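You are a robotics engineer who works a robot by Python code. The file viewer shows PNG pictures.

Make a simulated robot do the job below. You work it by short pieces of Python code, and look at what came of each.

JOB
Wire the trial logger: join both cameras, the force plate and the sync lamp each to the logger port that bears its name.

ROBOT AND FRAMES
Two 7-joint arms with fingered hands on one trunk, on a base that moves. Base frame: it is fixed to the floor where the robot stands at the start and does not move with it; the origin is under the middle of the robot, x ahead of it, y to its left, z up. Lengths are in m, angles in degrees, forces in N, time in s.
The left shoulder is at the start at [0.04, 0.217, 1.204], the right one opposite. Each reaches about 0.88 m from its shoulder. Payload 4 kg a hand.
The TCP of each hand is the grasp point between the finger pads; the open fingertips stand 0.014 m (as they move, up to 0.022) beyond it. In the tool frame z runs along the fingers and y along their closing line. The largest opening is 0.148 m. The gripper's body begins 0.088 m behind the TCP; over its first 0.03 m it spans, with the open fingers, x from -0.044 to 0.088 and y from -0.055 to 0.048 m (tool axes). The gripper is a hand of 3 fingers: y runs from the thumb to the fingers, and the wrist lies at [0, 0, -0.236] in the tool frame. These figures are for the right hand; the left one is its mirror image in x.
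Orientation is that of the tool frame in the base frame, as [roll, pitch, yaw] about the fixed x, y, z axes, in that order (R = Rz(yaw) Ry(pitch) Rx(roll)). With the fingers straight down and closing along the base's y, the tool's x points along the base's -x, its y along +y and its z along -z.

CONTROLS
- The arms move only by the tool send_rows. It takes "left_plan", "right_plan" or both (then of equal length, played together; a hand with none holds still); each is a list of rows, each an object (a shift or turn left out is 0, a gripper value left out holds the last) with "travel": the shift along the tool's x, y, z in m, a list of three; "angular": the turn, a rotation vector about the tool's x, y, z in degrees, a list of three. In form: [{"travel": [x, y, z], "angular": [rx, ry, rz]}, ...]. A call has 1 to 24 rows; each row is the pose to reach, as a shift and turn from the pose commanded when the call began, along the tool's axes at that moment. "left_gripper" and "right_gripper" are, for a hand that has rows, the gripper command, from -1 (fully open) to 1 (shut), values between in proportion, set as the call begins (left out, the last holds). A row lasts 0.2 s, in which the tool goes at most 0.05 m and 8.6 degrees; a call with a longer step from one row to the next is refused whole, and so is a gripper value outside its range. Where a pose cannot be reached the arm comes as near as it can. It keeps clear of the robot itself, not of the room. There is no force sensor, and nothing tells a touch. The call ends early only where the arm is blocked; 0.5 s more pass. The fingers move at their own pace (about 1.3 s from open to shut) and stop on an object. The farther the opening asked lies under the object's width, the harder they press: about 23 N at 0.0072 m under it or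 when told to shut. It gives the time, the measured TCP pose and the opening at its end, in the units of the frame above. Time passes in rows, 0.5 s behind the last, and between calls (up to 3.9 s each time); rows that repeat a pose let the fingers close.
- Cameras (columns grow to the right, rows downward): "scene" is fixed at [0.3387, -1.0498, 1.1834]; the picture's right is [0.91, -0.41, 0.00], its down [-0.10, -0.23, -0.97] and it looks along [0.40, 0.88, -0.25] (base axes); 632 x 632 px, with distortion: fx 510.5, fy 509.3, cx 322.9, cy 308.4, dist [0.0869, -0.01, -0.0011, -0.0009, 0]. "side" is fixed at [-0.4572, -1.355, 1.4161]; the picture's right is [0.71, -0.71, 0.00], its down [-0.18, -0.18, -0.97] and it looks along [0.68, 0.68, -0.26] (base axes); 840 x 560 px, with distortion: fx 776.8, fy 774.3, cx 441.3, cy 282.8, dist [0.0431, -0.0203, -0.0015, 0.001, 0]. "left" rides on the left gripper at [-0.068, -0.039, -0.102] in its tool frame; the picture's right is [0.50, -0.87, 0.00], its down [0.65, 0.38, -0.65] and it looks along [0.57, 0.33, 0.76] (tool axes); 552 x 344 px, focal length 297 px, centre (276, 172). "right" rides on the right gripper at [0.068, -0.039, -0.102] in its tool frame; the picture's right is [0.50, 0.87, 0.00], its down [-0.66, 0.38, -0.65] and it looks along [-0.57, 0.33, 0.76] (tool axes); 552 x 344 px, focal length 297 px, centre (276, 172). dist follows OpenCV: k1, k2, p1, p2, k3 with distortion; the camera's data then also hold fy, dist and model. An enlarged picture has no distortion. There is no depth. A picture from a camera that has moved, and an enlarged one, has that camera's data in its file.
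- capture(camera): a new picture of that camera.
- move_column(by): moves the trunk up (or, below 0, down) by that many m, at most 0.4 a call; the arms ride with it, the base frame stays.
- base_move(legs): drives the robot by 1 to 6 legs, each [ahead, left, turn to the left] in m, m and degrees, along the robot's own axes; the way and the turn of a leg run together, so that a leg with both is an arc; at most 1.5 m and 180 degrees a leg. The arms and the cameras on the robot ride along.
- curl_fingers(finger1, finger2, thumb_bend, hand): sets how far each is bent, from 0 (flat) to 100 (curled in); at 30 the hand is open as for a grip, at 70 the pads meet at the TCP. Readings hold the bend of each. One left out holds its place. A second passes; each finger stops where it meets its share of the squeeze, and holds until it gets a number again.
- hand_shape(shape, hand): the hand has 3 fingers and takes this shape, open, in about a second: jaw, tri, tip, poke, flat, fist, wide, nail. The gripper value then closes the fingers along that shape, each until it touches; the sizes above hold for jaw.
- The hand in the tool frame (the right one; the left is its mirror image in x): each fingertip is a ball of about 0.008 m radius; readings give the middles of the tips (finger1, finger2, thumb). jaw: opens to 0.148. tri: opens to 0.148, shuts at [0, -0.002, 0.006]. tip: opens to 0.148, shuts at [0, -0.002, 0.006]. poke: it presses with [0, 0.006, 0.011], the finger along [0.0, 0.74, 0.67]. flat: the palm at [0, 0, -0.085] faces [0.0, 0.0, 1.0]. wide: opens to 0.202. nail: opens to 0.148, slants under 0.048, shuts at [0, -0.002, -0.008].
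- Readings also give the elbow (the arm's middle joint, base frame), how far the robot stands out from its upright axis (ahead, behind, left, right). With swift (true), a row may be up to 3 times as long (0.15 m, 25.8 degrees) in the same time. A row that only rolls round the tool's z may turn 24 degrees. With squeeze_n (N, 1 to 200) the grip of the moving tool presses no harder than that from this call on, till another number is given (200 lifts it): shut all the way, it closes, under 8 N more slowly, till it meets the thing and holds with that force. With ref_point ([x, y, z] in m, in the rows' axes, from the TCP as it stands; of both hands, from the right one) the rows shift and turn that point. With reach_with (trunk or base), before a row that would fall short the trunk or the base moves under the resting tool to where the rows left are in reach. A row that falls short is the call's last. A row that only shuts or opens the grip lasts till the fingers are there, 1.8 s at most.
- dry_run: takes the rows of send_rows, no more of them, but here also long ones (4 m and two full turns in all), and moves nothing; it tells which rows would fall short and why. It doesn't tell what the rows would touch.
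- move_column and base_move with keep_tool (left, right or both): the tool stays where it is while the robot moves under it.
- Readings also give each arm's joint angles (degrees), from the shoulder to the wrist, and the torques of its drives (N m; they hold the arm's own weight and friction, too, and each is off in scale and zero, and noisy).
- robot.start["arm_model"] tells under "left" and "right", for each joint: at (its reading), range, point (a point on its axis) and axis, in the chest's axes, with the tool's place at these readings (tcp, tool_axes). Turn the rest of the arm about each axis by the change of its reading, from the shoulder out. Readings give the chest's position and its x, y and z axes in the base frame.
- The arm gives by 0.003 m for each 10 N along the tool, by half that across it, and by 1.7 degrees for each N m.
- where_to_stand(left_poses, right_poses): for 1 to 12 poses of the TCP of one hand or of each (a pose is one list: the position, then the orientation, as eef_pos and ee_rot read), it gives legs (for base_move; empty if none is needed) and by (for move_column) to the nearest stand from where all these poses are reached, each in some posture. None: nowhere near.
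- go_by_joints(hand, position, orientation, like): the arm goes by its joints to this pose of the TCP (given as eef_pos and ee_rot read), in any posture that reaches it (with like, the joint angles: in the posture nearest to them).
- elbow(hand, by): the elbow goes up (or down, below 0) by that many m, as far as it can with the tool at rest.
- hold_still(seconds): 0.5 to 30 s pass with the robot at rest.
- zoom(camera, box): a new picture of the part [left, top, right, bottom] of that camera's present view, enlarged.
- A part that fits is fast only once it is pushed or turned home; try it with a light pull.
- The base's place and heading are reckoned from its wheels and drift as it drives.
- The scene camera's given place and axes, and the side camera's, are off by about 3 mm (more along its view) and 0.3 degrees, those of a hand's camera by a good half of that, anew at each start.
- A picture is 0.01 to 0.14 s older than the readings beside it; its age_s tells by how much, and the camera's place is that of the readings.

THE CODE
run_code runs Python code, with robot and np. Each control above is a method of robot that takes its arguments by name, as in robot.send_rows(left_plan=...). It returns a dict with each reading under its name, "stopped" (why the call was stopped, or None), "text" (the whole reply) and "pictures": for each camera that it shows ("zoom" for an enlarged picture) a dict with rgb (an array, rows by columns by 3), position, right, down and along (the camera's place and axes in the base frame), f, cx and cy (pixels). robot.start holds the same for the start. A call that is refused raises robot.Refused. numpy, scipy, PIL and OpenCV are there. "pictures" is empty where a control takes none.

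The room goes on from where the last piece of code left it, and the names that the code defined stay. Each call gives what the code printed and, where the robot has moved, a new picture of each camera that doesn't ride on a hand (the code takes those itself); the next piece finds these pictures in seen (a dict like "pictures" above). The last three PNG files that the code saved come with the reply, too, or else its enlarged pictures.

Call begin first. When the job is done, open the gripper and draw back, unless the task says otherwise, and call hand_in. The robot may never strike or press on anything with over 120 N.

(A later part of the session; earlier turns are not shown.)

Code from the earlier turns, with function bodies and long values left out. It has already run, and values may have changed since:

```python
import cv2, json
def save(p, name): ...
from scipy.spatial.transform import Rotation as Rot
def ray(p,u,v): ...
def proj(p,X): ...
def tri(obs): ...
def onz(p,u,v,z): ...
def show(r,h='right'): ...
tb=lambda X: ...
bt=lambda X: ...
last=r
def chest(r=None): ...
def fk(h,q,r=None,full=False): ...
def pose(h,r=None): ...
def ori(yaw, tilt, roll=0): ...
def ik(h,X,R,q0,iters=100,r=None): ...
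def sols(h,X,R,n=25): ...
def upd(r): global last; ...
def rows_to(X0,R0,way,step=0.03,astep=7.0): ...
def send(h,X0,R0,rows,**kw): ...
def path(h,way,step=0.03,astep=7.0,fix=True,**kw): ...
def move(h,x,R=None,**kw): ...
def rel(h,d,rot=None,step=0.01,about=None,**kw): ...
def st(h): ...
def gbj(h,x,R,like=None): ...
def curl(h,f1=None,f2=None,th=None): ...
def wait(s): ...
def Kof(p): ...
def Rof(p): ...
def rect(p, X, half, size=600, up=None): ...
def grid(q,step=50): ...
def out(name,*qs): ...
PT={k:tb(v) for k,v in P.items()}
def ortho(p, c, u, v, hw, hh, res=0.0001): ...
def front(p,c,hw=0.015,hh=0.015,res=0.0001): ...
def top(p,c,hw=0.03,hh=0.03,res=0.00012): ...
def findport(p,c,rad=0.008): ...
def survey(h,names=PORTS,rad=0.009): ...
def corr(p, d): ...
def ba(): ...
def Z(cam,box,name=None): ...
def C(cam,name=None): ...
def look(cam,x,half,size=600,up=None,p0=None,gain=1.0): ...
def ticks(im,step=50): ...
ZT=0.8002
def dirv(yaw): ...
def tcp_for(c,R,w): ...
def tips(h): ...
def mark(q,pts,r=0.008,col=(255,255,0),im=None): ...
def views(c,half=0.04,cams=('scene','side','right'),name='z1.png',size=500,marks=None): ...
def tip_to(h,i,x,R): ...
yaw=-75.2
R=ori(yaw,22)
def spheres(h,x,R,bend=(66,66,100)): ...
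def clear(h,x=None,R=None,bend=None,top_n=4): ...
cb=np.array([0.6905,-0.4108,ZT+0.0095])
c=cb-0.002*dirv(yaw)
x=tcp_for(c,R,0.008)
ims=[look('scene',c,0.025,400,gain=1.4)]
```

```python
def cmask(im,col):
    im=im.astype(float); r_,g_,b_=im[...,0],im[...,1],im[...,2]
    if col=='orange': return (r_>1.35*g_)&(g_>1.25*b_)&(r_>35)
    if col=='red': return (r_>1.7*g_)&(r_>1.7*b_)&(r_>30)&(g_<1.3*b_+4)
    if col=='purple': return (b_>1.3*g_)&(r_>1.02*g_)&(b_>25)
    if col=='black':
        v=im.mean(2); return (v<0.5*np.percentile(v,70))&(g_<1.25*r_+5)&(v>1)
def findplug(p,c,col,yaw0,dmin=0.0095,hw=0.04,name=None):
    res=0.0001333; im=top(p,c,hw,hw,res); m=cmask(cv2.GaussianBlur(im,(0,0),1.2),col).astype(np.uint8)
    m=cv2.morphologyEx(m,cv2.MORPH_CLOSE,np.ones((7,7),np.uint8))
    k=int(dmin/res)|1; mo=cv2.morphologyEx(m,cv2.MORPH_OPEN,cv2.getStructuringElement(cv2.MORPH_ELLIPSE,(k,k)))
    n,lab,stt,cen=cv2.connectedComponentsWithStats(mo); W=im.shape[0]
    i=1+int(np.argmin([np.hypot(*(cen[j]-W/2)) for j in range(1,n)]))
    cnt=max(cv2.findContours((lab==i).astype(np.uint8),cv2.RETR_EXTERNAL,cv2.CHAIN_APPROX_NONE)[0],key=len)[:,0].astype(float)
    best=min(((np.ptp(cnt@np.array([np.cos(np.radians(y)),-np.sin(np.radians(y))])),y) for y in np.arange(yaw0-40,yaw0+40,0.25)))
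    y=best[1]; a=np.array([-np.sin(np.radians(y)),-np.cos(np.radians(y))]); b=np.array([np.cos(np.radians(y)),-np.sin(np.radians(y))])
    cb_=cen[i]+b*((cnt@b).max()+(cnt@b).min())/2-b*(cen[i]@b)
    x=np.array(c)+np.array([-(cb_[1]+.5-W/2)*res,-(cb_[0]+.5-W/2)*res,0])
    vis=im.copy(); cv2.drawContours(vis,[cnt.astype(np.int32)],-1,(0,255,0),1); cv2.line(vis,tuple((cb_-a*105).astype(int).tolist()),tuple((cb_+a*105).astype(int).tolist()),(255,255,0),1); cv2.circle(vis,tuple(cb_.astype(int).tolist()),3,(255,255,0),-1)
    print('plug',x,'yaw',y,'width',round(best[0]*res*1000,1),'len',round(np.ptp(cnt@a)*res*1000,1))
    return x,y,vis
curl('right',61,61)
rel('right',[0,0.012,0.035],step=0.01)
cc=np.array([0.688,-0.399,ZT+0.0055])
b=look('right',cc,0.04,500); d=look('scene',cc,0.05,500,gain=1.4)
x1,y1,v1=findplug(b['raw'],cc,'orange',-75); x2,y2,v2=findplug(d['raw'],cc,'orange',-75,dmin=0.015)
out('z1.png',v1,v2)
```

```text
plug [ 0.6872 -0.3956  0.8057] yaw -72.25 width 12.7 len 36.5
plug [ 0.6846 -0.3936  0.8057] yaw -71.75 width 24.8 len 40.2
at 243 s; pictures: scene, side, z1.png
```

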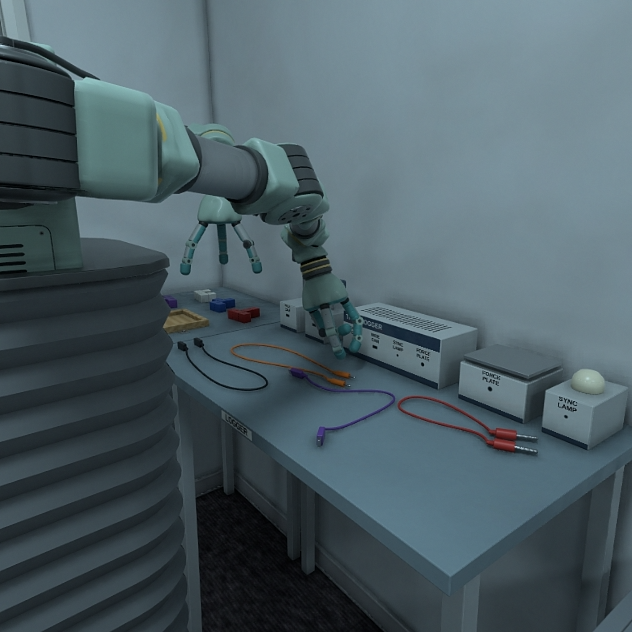

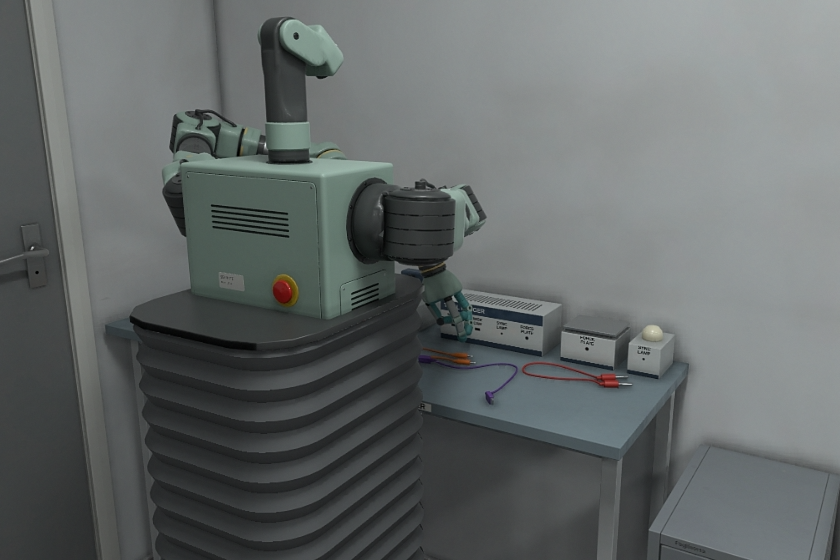

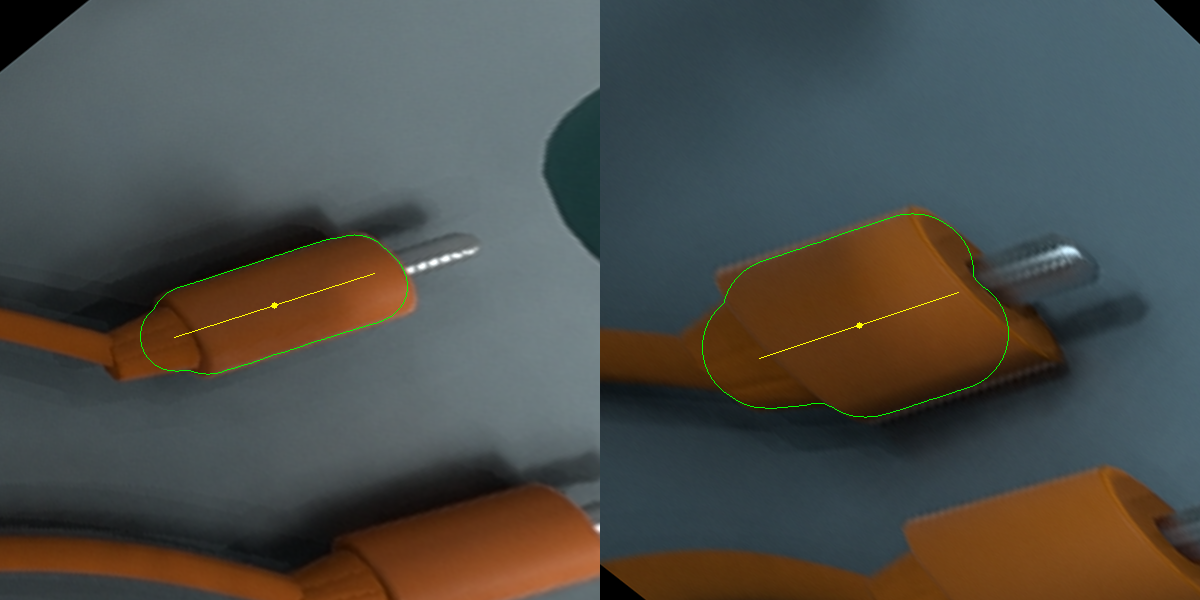

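```python
def rawpose(h,r=None):
    r=r or last
    return np.array(r[h+'_eef_pos']), Rot.from_euler('xyz',r[h+'_ee_rot'],degrees=True).as_matrix()
EST={h:[*rawpose(h),0.6**2,None] for h in ('left','right')}
def pose(h,r=None): return EST[h][0].copy(),EST[h][1].copy()
FILT={'left':True,'right':True}
def fuse(h):
    X,R,v,prev=EST[h]; Xm,Rm=rawpose(h)
    if prev is not None and np.linalg.norm(Xm-prev)<2.5e-4: return
    if not FILT[h]: EST[h][3]=Xm; return
    if np.linalg.norm(Xm-X)>0.004: v=25
    K=v/(v+0.6**2)
    EST[h]=[X+K*(Xm-X),R@Rot.from_rotvec(K*Rot.from_matrix(R.T@Rm).as_rotvec()).as_matrix(),max((1-K)*v,0.03),Xm]
def upd(r):
    global last
    last=r
    if r.get('stopped'): print('STOPPED:',r['stopped'])
    for h in EST: fuse(h)
    return r
def resync(h): EST[h]=[*rawpose(h),0.6**2,None]
def send(h,X0,R0,rows,**kw):
    while rows:
        ch,rows=rows[:24],rows[24:]
        plan=[{'travel':(R0.T@(X-X0)).tolist(),'angular':np.degrees(Rot.from_matrix(R0.T@R).as_rotvec()).tolist()} for X,R in ch]
        r=robot.send_rows(**{h+'_plan':plan},**kw)
        d=np.linalg.norm(ch[-1][0]-X0)+0.1*Rot.from_matrix(R0.T@ch[-1][1]).magnitude()
        EST[h]=[ch[-1][0],ch[-1][1],EST[h][2]+(d*10)**2+0.005,EST[h][3]]
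        if r.get('stopped'): EST[h][2]=25; upd(r); return False
        if 'short' in r['text']: print([l for l in r['text'].split('\n') if 'short' in l])
        upd(r); X0,R0=pose(h) if rows and np.linalg.norm(pose(h)[0]-ch[-1][0])>0.003 else ch[-1]
    return True
def path(h,way,step=0.03,astep=7.0,fix=True,**kw):
    X0,R0=pose(h); way=[(bt(x),R if R is not None else R0) for x,R in way]
    ok=send(h,X0,R0,rows_to(X0,R0,way,step,astep),**kw)
    X,R=way[-1]; X1,R1=pose(h)
    e=np.linalg.norm(X-X1); a=np.degrees(Rot.from_matrix(R1.T@R).magnitude())
    if ok and fix and (e>0.0005 or a>0.4) and e<0.006:
        ok=send(h,X1,R1,[(X,R)]); X1,R1=pose(h); e=np.linalg.norm(X-X1); a=np.degrees(Rot.from_matrix(R1.T@R).magnitude())
    if e>0.002 or a>1: print('pose error mm',round(e*1000,1),'deg',round(a,1))
    return ok
yaw=-72; R=ori(yaw,22); cb=np.array([0.687,-0.397,ZT+0.0118]); c=cb-0.003*dirv(yaw); x=tcp_for(c,R,0.0075); print(x)
curl('right',63,63)
move('right',x+[0,0,0.015],R,step=0.01); move('right',x+[0,0,0.004],R,step=0.005); move('right',x,R,step=0.002)
print(tb(pose('right')[0]),tb(rawpose('right')[0]),tips('right')[:2],last['right_joint torques'][:4])
ims=[look('scene',c,0.025,400,gain=1.4)]
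curl('right',68,68); print(last['right_bend'],last['right_fingertips'][:2],tb(rawpose('right')[0]),last['right_joint torques'][:4]); ims.append(look('scene',c,0.025,400,gain=1.4)); ims.append(look('right',c,0.025,400))
out('z1.png',*ims)
rel('right',[0,0,0.01],step=0.003); st('right')
views(c+[0,0,0.008],0.03,('scene','side','right'),'z2.png');
```

```text
[ 0.6834 -0.386   0.815 ]
[ 0.6836 -0.3857  0.815 ] [ 0.684  -0.3845  0.815 ] [[ 0.7039 -0.391   0.813 ]
 [ 0.6701 -0.4018  0.813 ]] [19.22, -1.22, 2.63, -2.02]
[69.0, 69.0, 100.0] [[0.0102, 0.0053, 0.0048], [-0.0095, 0.0051, 0.0051]] [ 0.6841 -0.3844  0.8154] [19.92, -0.98, 2.79, -1.65]
right tb [ 0.6835 -0.3855  0.825 ] yaw -72.0 tilt 22.0 roll 0.1 q [82, -17, -123, 39, -116, 94, -77] bend [68.0, 68.0, 100.0] tips [[0.0093, 0.0062, 0.0054], [-0.0105, 0.0059, 0.0055], [-0.0003, 0.0284, -0.0401]]
at 251 s; pictures: scene, side, z1.png, z2.png
```

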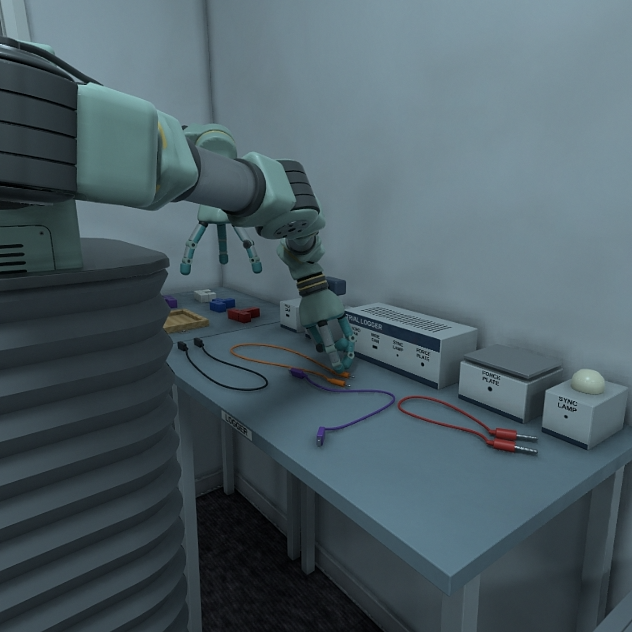

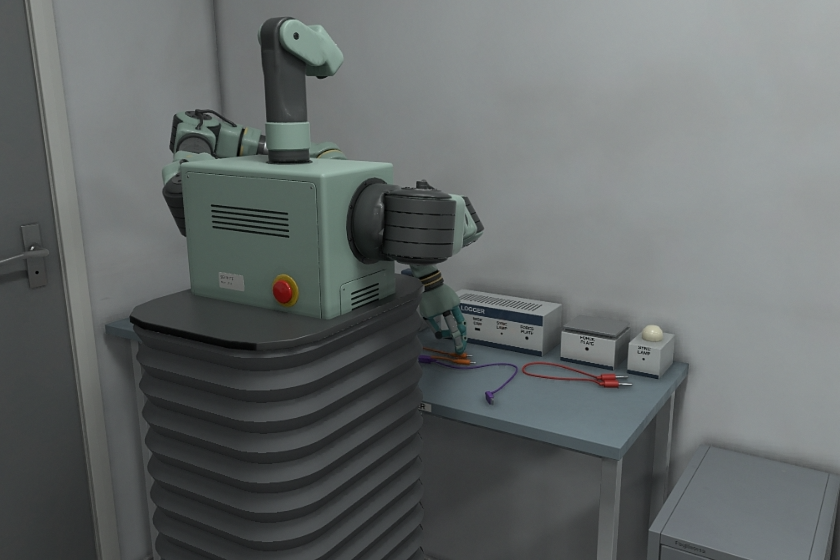

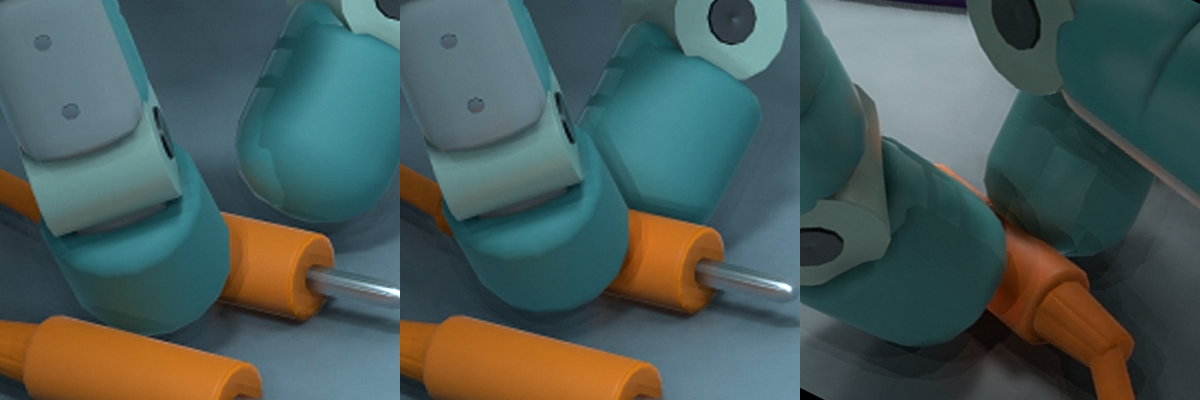

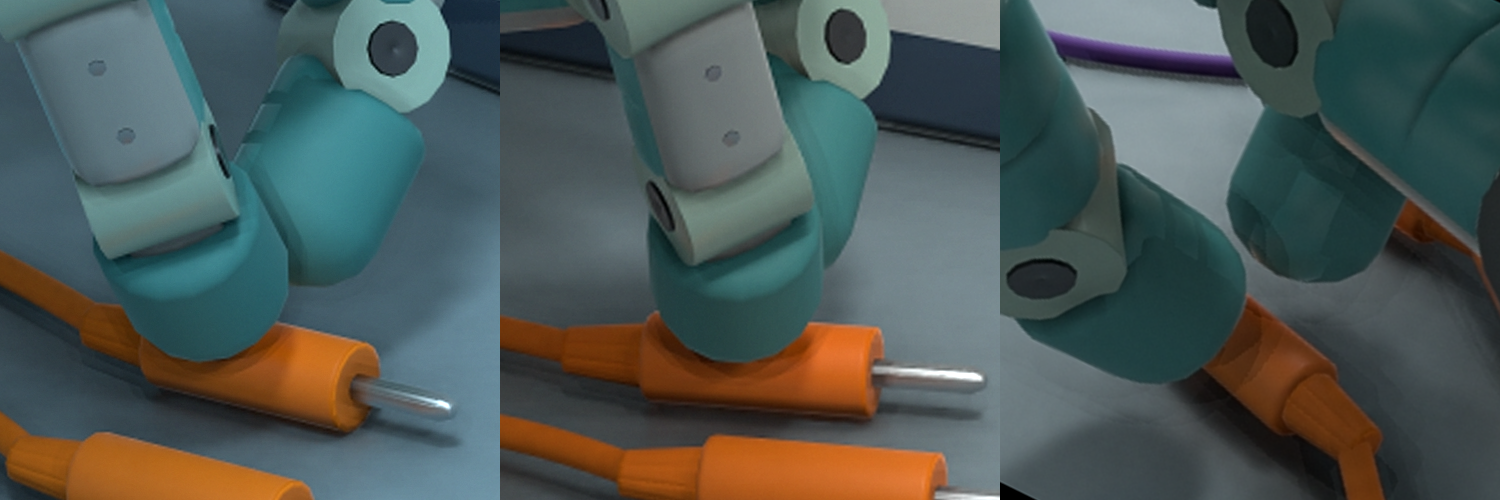

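```python
def locate(h,cc,col,yaw0,dmin=0.0095,fwd=0.0015,name='z3.png'):
    b=look(h,cc,0.04,200); x,y,v=findplug(b['raw'],cc,col,yaw0,dmin); out(name,v); return x+fwd*dirv(y),y
curl('right',62,62)
rel('right',[0,0,0.025],step=0.01)
cb,yaw=locate('right',[0.687,-0.396,ZT+0.0055],'orange',-72)
R=ori(yaw,20); c=cb-0.003*dirv(yaw); c[2]=ZT+0.012; x=tcp_for(c,R,0.0075); print(x)
curl('right',64.3,64.3)
move('right',x+[0,0,0.012],R,step=0.01); move('right',x,R,step=0.004)
for i in range(7):
    print(tb(pose('right')[0]),tb(rawpose('right')[0])[2].round(4),last['right_fingertips'][:2],last['right_joint torques'][:4])
    if i>0 and last['right_joint torques'][0]<t0-1.6: break
    if i==0: t0=last['right_joint torques'][0]; FILT['right']=False
    rel('right',[0,0,-0.0007])
out('z1.png',look('scene',c,0.025,400,gain=1.4),look('right',c,0.025,400))
```

```text
plug [ 0.6874 -0.3941  0.8057] yaw -73.25 width 12.7 len 37.2
[ 0.6845 -0.3846  0.8155]
[ 0.6846 -0.3843  0.8153] 0.8146 [[0.0157, 0.0088, 0.0059], [-0.017, 0.0101, 0.0057]] [19.59, -1.1, 1.91, -1.9]
[ 0.6846 -0.3843  0.8146] 0.8145 [[0.0157, 0.0088, 0.0059], [-0.017, 0.0101, 0.0057]] [19.98, -1.48, 2.08, -1.76]
[ 0.6846 -0.3843  0.8139] 0.8144 [[0.0157, 0.0088, 0.0059], [-0.017, 0.0101, 0.0057]] [20.1, -1.11, 2.44, -1.64]
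[ 0.6846 -0.3843  0.8132] 0.8134 [[0.0157, 0.0088, 0.0059], [-0.017, 0.0101, 0.0057]] [19.4, -1.53, 1.99, -2.14]
[ 0.6846 -0.3843  0.8125] 0.8134 [[0.0157, 0.0088, 0.0059], [-0.017, 0.0101, 0.0057]] [19.52, -0.84, 2.41, -1.74]
[ 0.6846 -0.3843  0.8118] 0.8118 [[0.0157, 0.0088, 0.0059], [-0.017, 0.0101, 0.0057]] [18.9, -1.41, 2.3, -1.74]
[ 0.6846 -0.3843  0.8111] 0.8113 [[0.0157, 0.0088, 0.0059], [-0.0159, 0.0103, 0.0065]] [18.14, -0.59, 1.84, -1.41]
at 261 s; pictures: scene, side, z3.png, z1.png
```

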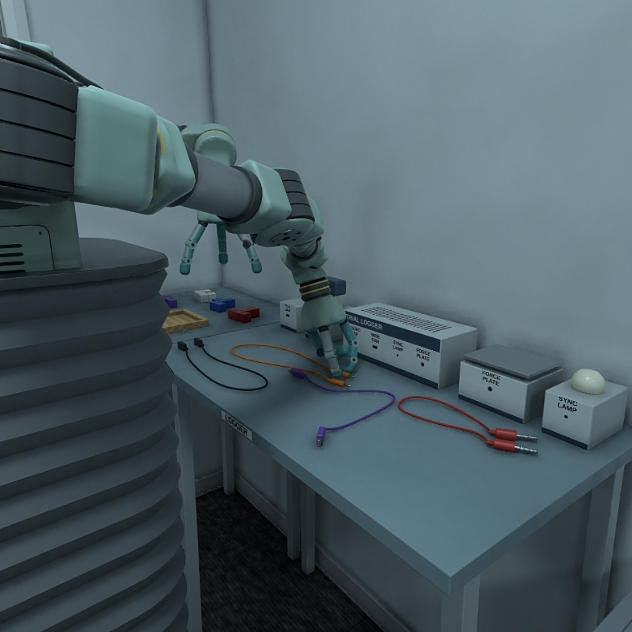

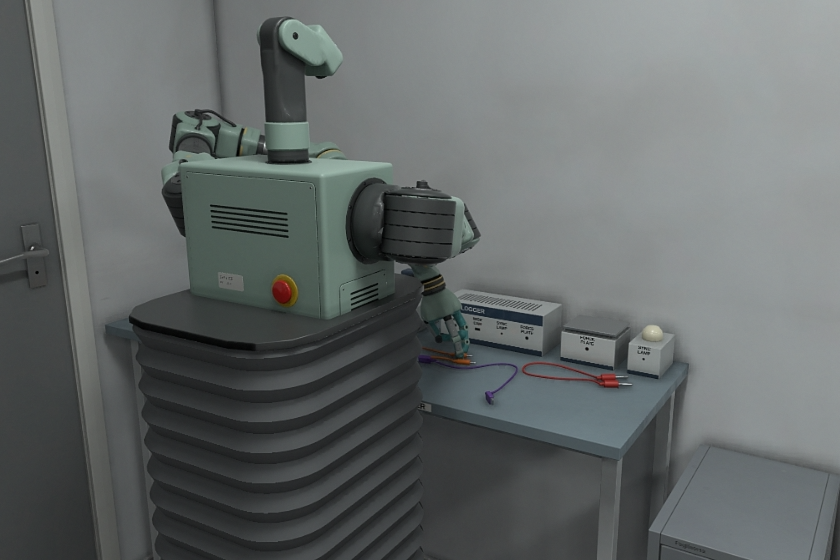

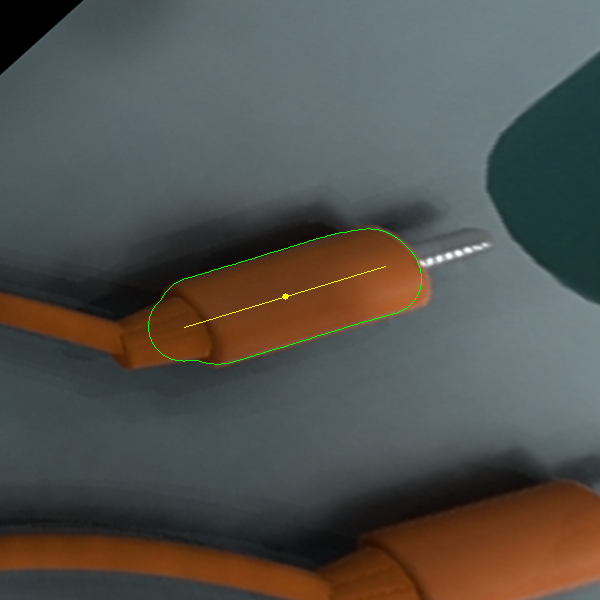

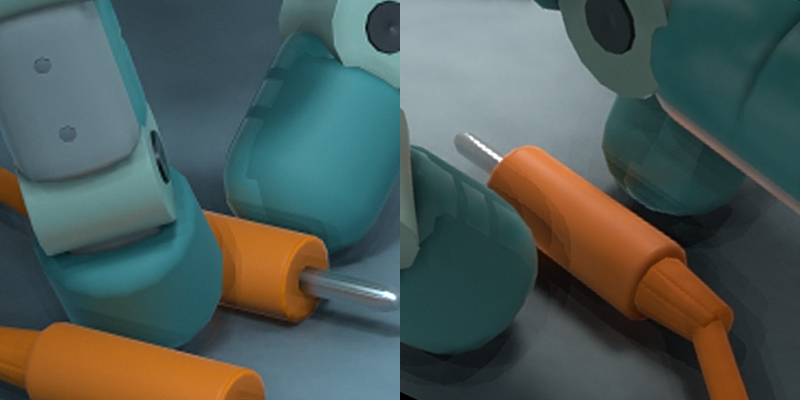

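```python
rel('right',[0,0,0.0020]); print(last['right_joint torques'][:4])
curl('right',70,70); print(last['right_bend'],last['right_fingertips'][:2],tb(rawpose('right')[0]),last['right_joint torques'][:4])
out('z1.png',look('scene',c,0.025,400,gain=1.4),look('side',c,0.025,400,gain=1.4),look('right',c,0.025,400))
rel('right',[0,0,0.01],step=0.003); FILT['right']=True; st('right')
views(c+[0,0,0.008],0.03,('scene','side','right'),'z2.png');
```

```text
[18.98, -0.15, 2.23, -1.13]
[68.0, 66.0, 100.0] [[0.0089, 0.0082, 0.0058], [-0.0112, 0.0079, 0.0092]] [ 0.6847 -0.385   0.8164] [15.83, -0.47, 1.61, -1.73]
right tb [ 0.6846 -0.3843  0.8224] yaw -73.2 tilt 19.9 roll -0.0 q [82, -17, -122, 37, -115, 94, -78] bend [69.0, 70.0, 100.0] tips [[0.0085, 0.0061, 0.0068], [-0.0047, 0.0028, 0.0079], [0.0002, 0.0281, -0.0393]]
at 265 s; pictures: scene, side, z1.png, z2.png
```

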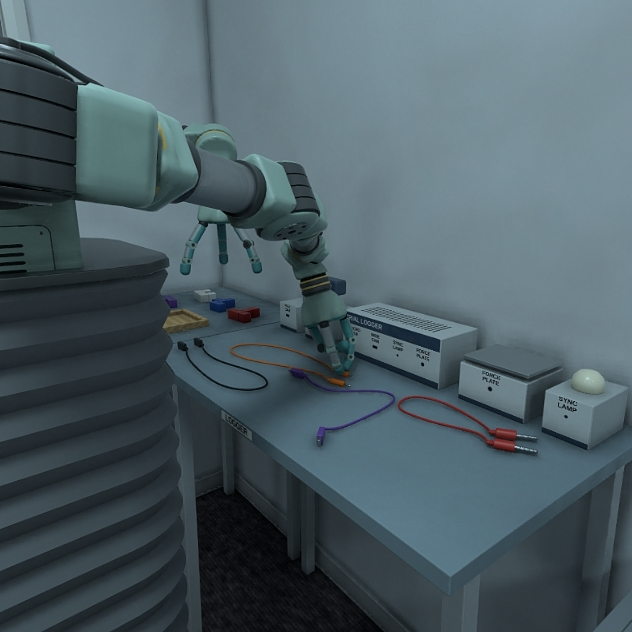

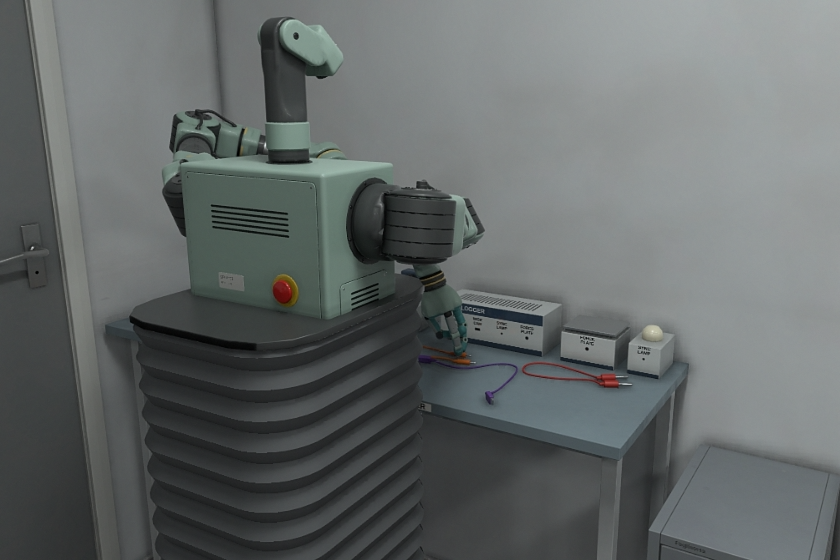

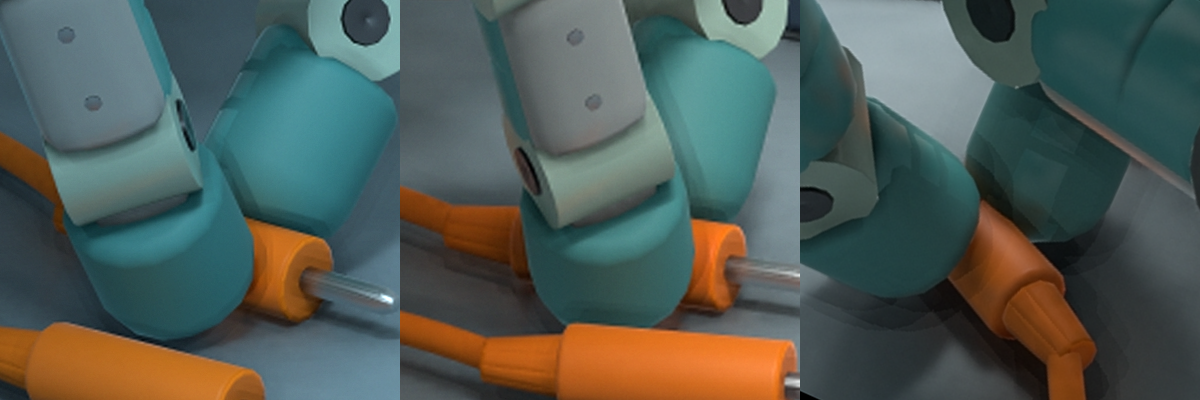

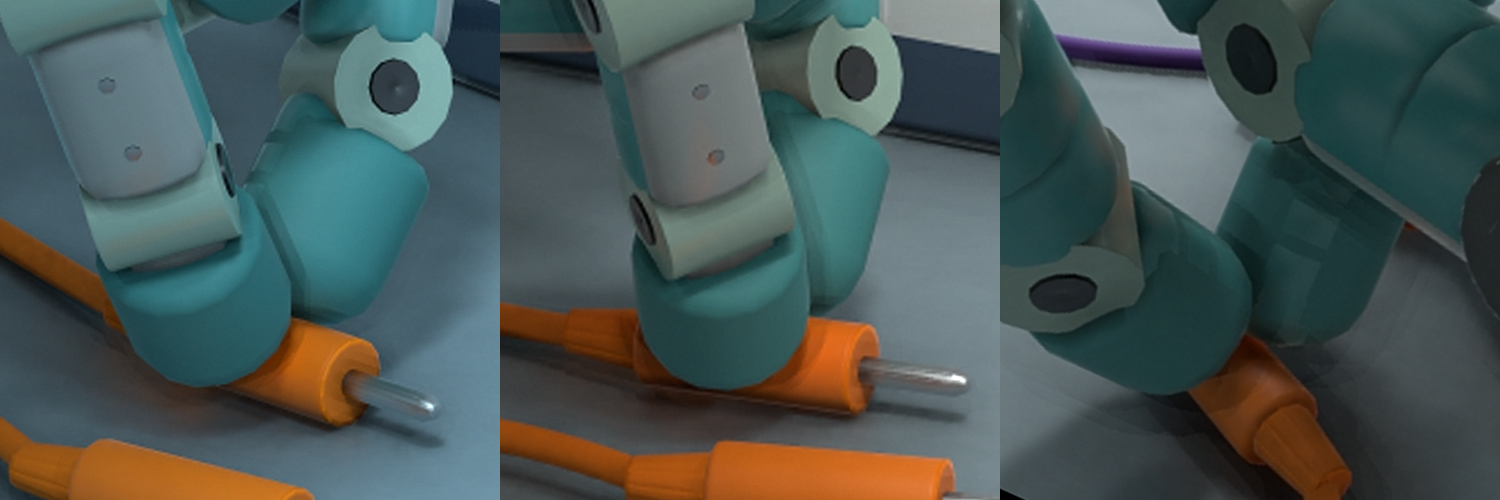

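```python
curl('right',59,59)
path('right',[([0.68,-0.40,0.90],ori(-73,20)),([0.66,-0.60,0.92],ori(-80,20)),([0.68,-0.70,0.88],ori(-85,20))]); st('right'); print(clear('right'))
cc=np.array([0.695,-0.75,ZT+0.0075])
b=look('right',cc,0.06,200); d=look('scene',cc,0.08,500,gain=1.4)
out('z1.png',ticks(top(b['raw'],cc,0.06,0.06,0.0002),50),d['rgb'][:500].repeat(1,0).__array__() if False else cv2.resize(d['rgb'],(600,600)))
```

```text
right tb [ 0.6797 -0.7001  0.8798] yaw -85.1 tilt 20.1 roll 0.1 q [98, 28, -125, 80, -118, 89, -68] bend [59.0, 59.0, 100.0] tips [[0.0239, 0.0139, 0.0058], [-0.0235, 0.0143, 0.0053], [-0.0003, 0.0296, -0.0374]]
[(('f11', 'force'), np.float64(55.0)), (('f12', 'force'), np.float64(56.2)), (('f10', 'force'), np.float64(59.4)), (('f11', 'sync'), np.float64(62.3))]
at 271 s; pictures: scene, side, z1.png
```

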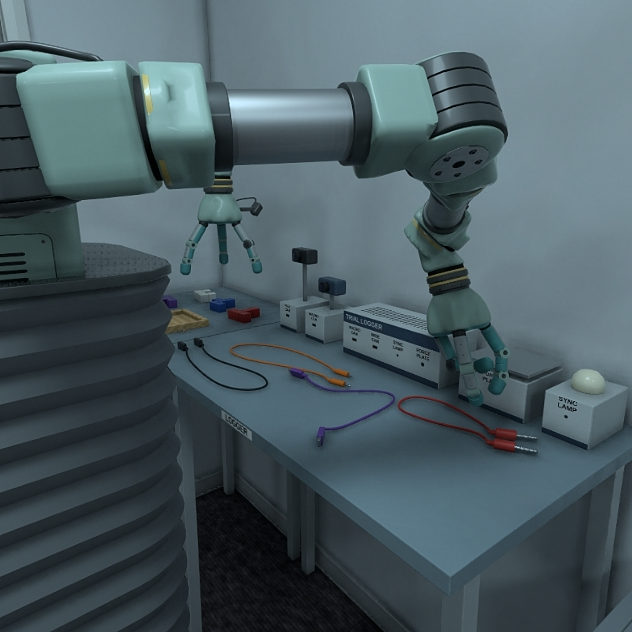

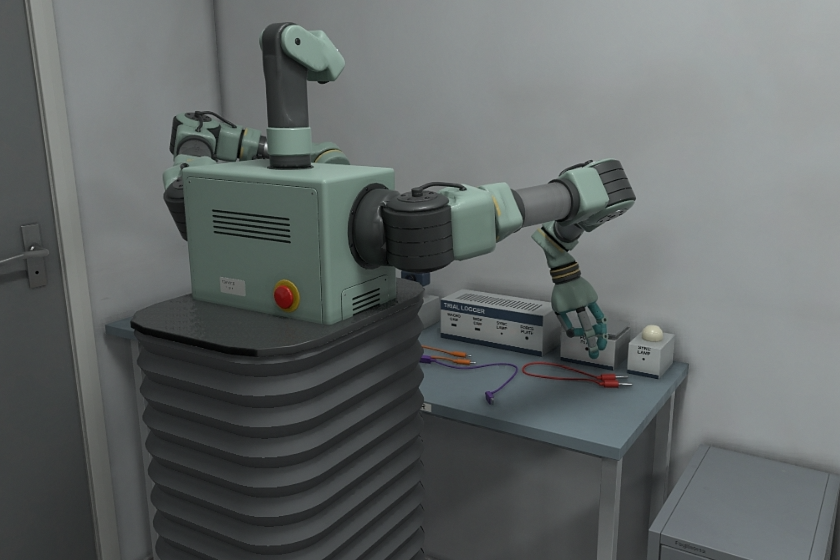

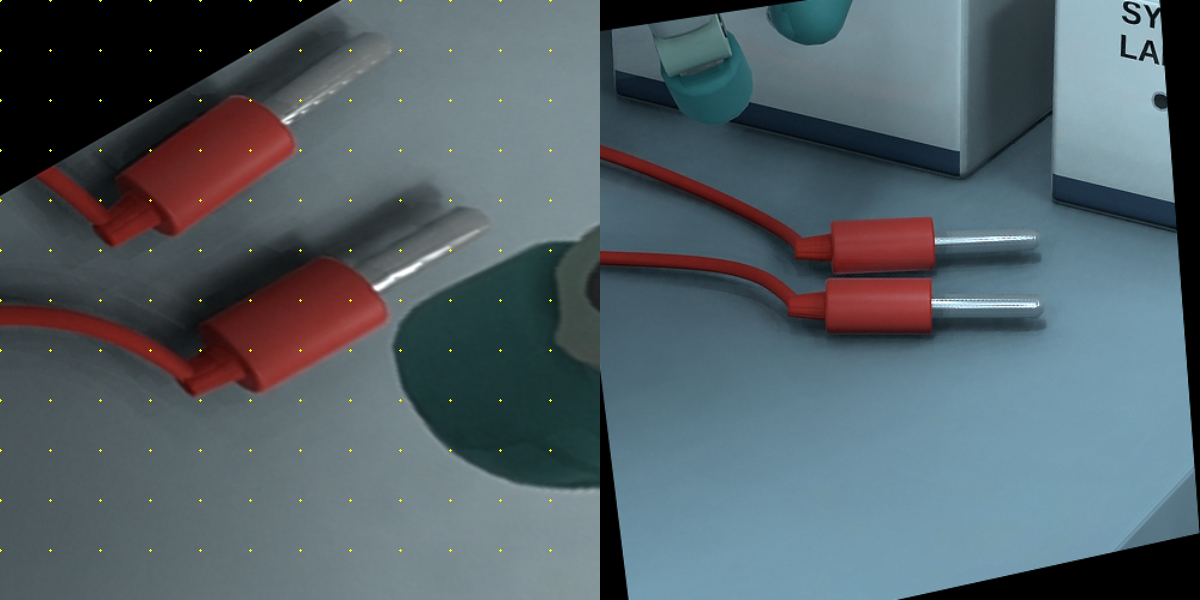

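```python
def feel(h,maxd=0.006,step=0.0007,thr=1.4):
    FILT[h]=False; base=[last[h+'_joint torques'][0]]; hit=False
    for i in range(int(maxd/step)):
        rel(h,[0,0,-step]); t=last[h+'_joint torques'][0]
        if t<np.mean(base[:3])-thr: hit=True; break
        base.append(t)
    print('feel',hit,np.round(base,1),t,'z',tb(pose(h)[0])[2].round(4)); return hit
cb=np.array([0.690,-0.749,ZT+0.0075]); yaw=-59; R=ori(yaw,20)
move('right',tcp_for(cb+[0,0,0.045],R,0.012),R)
cb,yaw=locate('right',cb,'red',yaw,dmin=0.013,fwd=0.0005)
R=ori(yaw,20); c=cb-0.003*dirv(yaw); c[2]=ZT+0.0115; x=tcp_for(c,R,0.012); s=dirv(yaw-90)
curl('right',63,63)
move('right',x+0.0015*s+[0,0,0.016],R,step=0.01); move('right',x+0.0015*s,R,step=0.004); move('right',x,R)
feel('right')
out('z1.png',look('scene',c,0.035,500,gain=1.4),look('side',c,0.035,500,gain=1.4),look('right',c,0.035,500))
```

```text
plug [ 0.6892 -0.745   0.8077] yaw -60.5 width 16.7 len 37.2
feel True [19.8 18.6 19.1 18.6 18.6] 17.67 z 0.8112
at 281 s; pictures: scene, side, z3.png, z1.png
```

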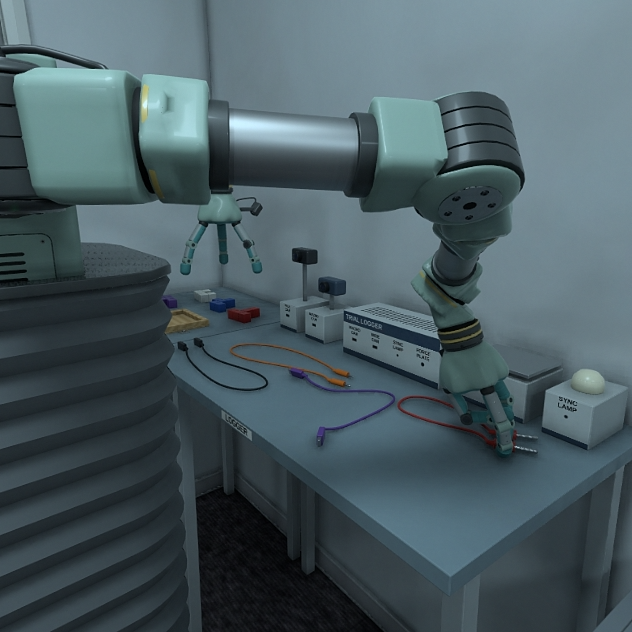

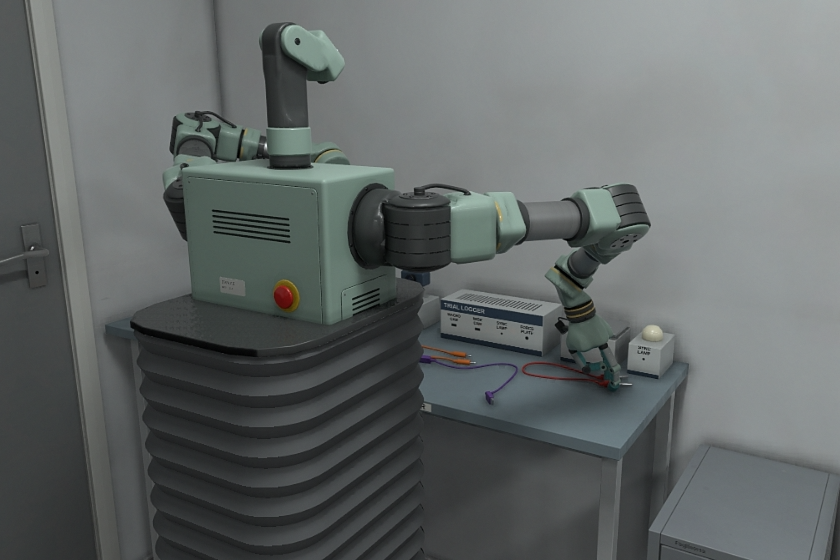

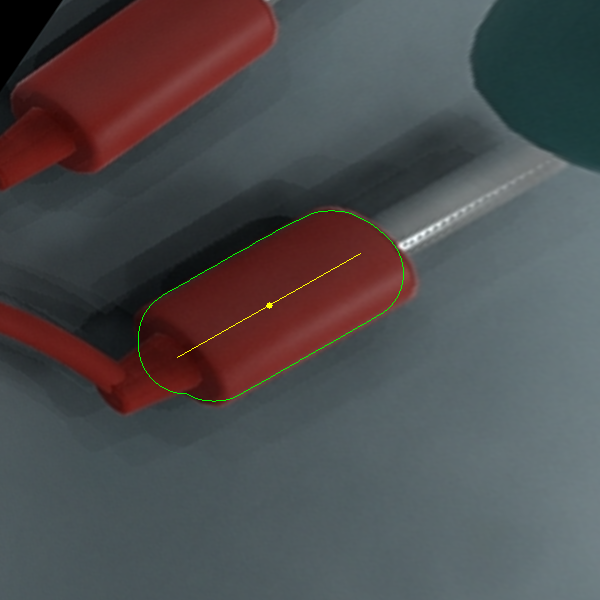

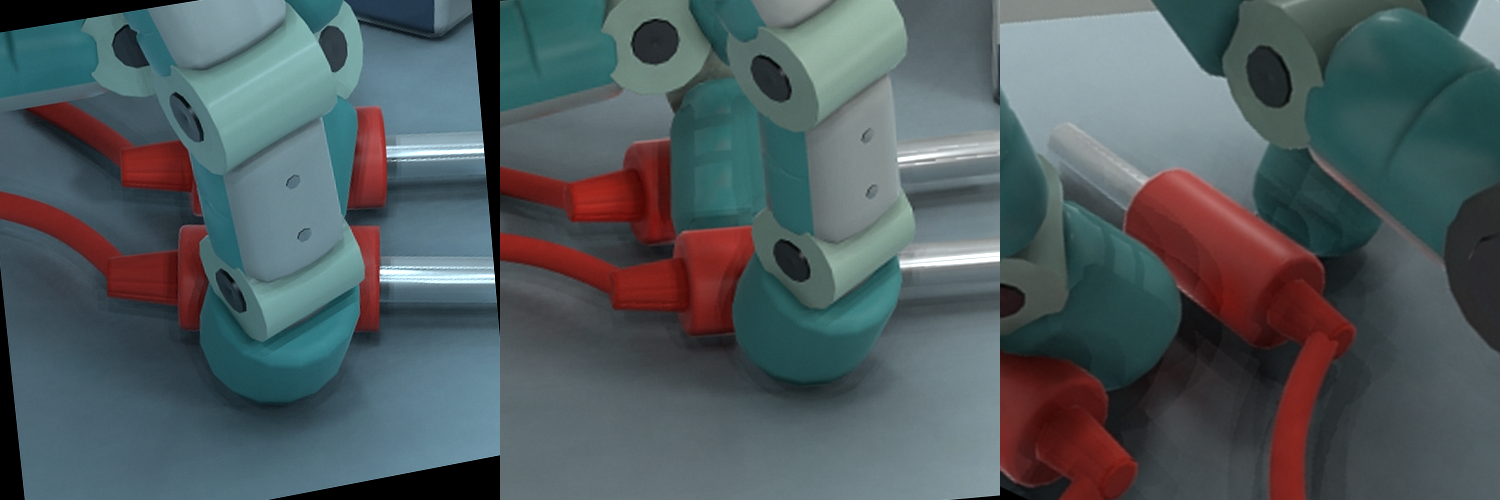

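```python
rel('right',[0,0,0.0027]); print(last['right_joint torques'][:4])
curl('right',67,67); print(last['right_bend'],last['right_fingertips'][:2],tb(rawpose('right')[0]),last['right_joint torques'][:4])
out('z1.png',look('scene',c,0.03,400,gain=1.4),look('side',c,0.03,400,gain=1.4),look('right',c,0.03,400))
rel('right',[0,0,0.012],step=0.003); FILT['right']=True; st('right')
views(c+[0,0,0.008],0.035,('scene','side','right'),'z2.png');
```

```text
[19.64, 1.09, 4.92, -0.9]
[67.0, 67.0, 100.0] [[0.0119, 0.0058, 0.0059], [-0.0131, 0.0056, 0.0057]] [ 0.6839 -0.7364  0.8131] [17.45, 0.13, 4.21, -0.66]
right tb [ 0.6828 -0.7342  0.8259] yaw -60.5 tilt 20.0 roll 0.0 q [93, 34, -128, 84, -125, 74, -82] bend [67.0, 67.0, 100.0] tips [[0.0119, 0.0058, 0.0059], [-0.0121, 0.0047, 0.006], [-0.0003, 0.0296, -0.0374]]
at 284 s; pictures: scene, side, z1.png, z2.png
```

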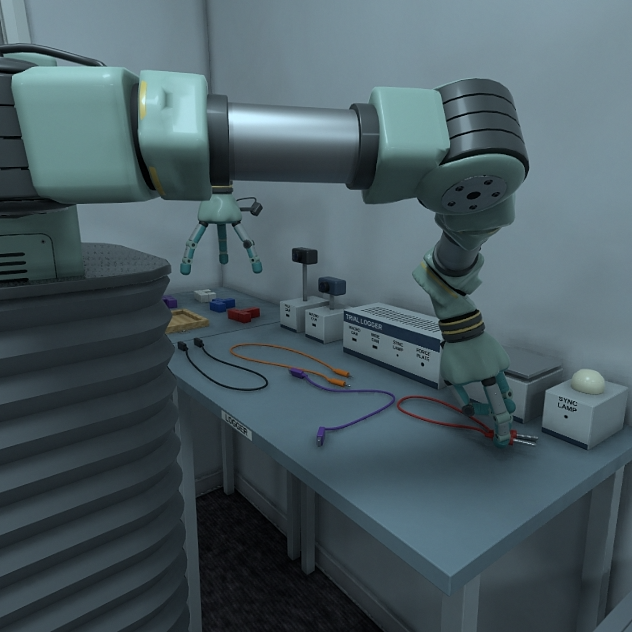

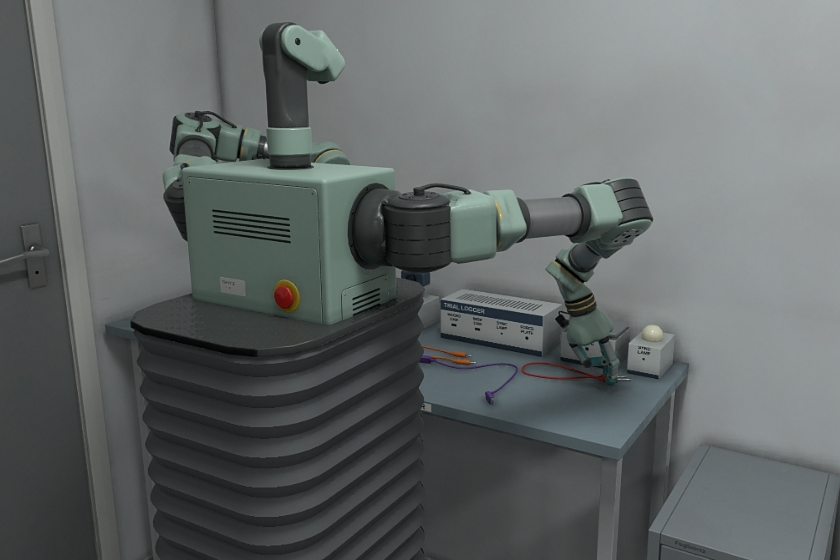

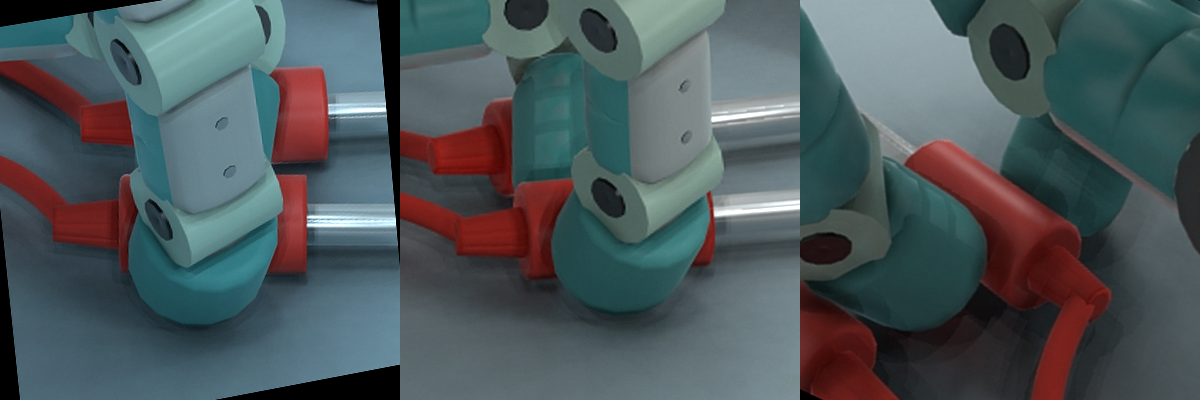

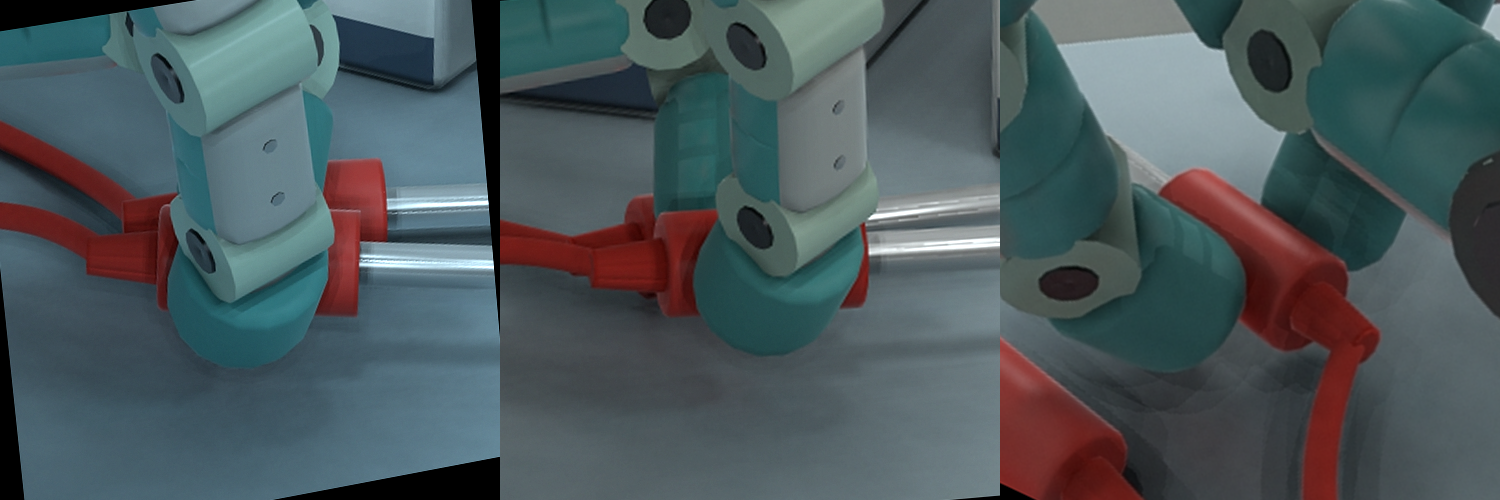

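```python
cs=[([0.685,-0.74,0.85],-60),([0.665,-0.72,0.85],-30),([0.675,-0.68,0.848],0),([0.7136,-0.660,0.8432],0)]
path('right',[(tcp_for(c,ori(y,20),0.005),ori(y,20)) for c,y in cs],step=0.012,astep=4); st('right')
pt=PT['force_dev']
qs=views(pt-[0.035,0,0],0.05,('scene','side','right'),'z1.png',600,marks=[pt-[d,0,0] for d in np.arange(0,0.09,0.01)])
```

```text
right tb [ 0.7063 -0.66    0.8464] yaw 0.0 tilt 19.9 roll 0.0 q [95, 37, -124, 90, -122, 56, -131] bend [67.0, 67.0, 100.0] tips [[0.0119, 0.0058, 0.0059], [-0.0121, 0.0047, 0.006], [-0.0003, 0.0296, -0.0374]]
at 290 s; pictures: scene, side, z1.png
```

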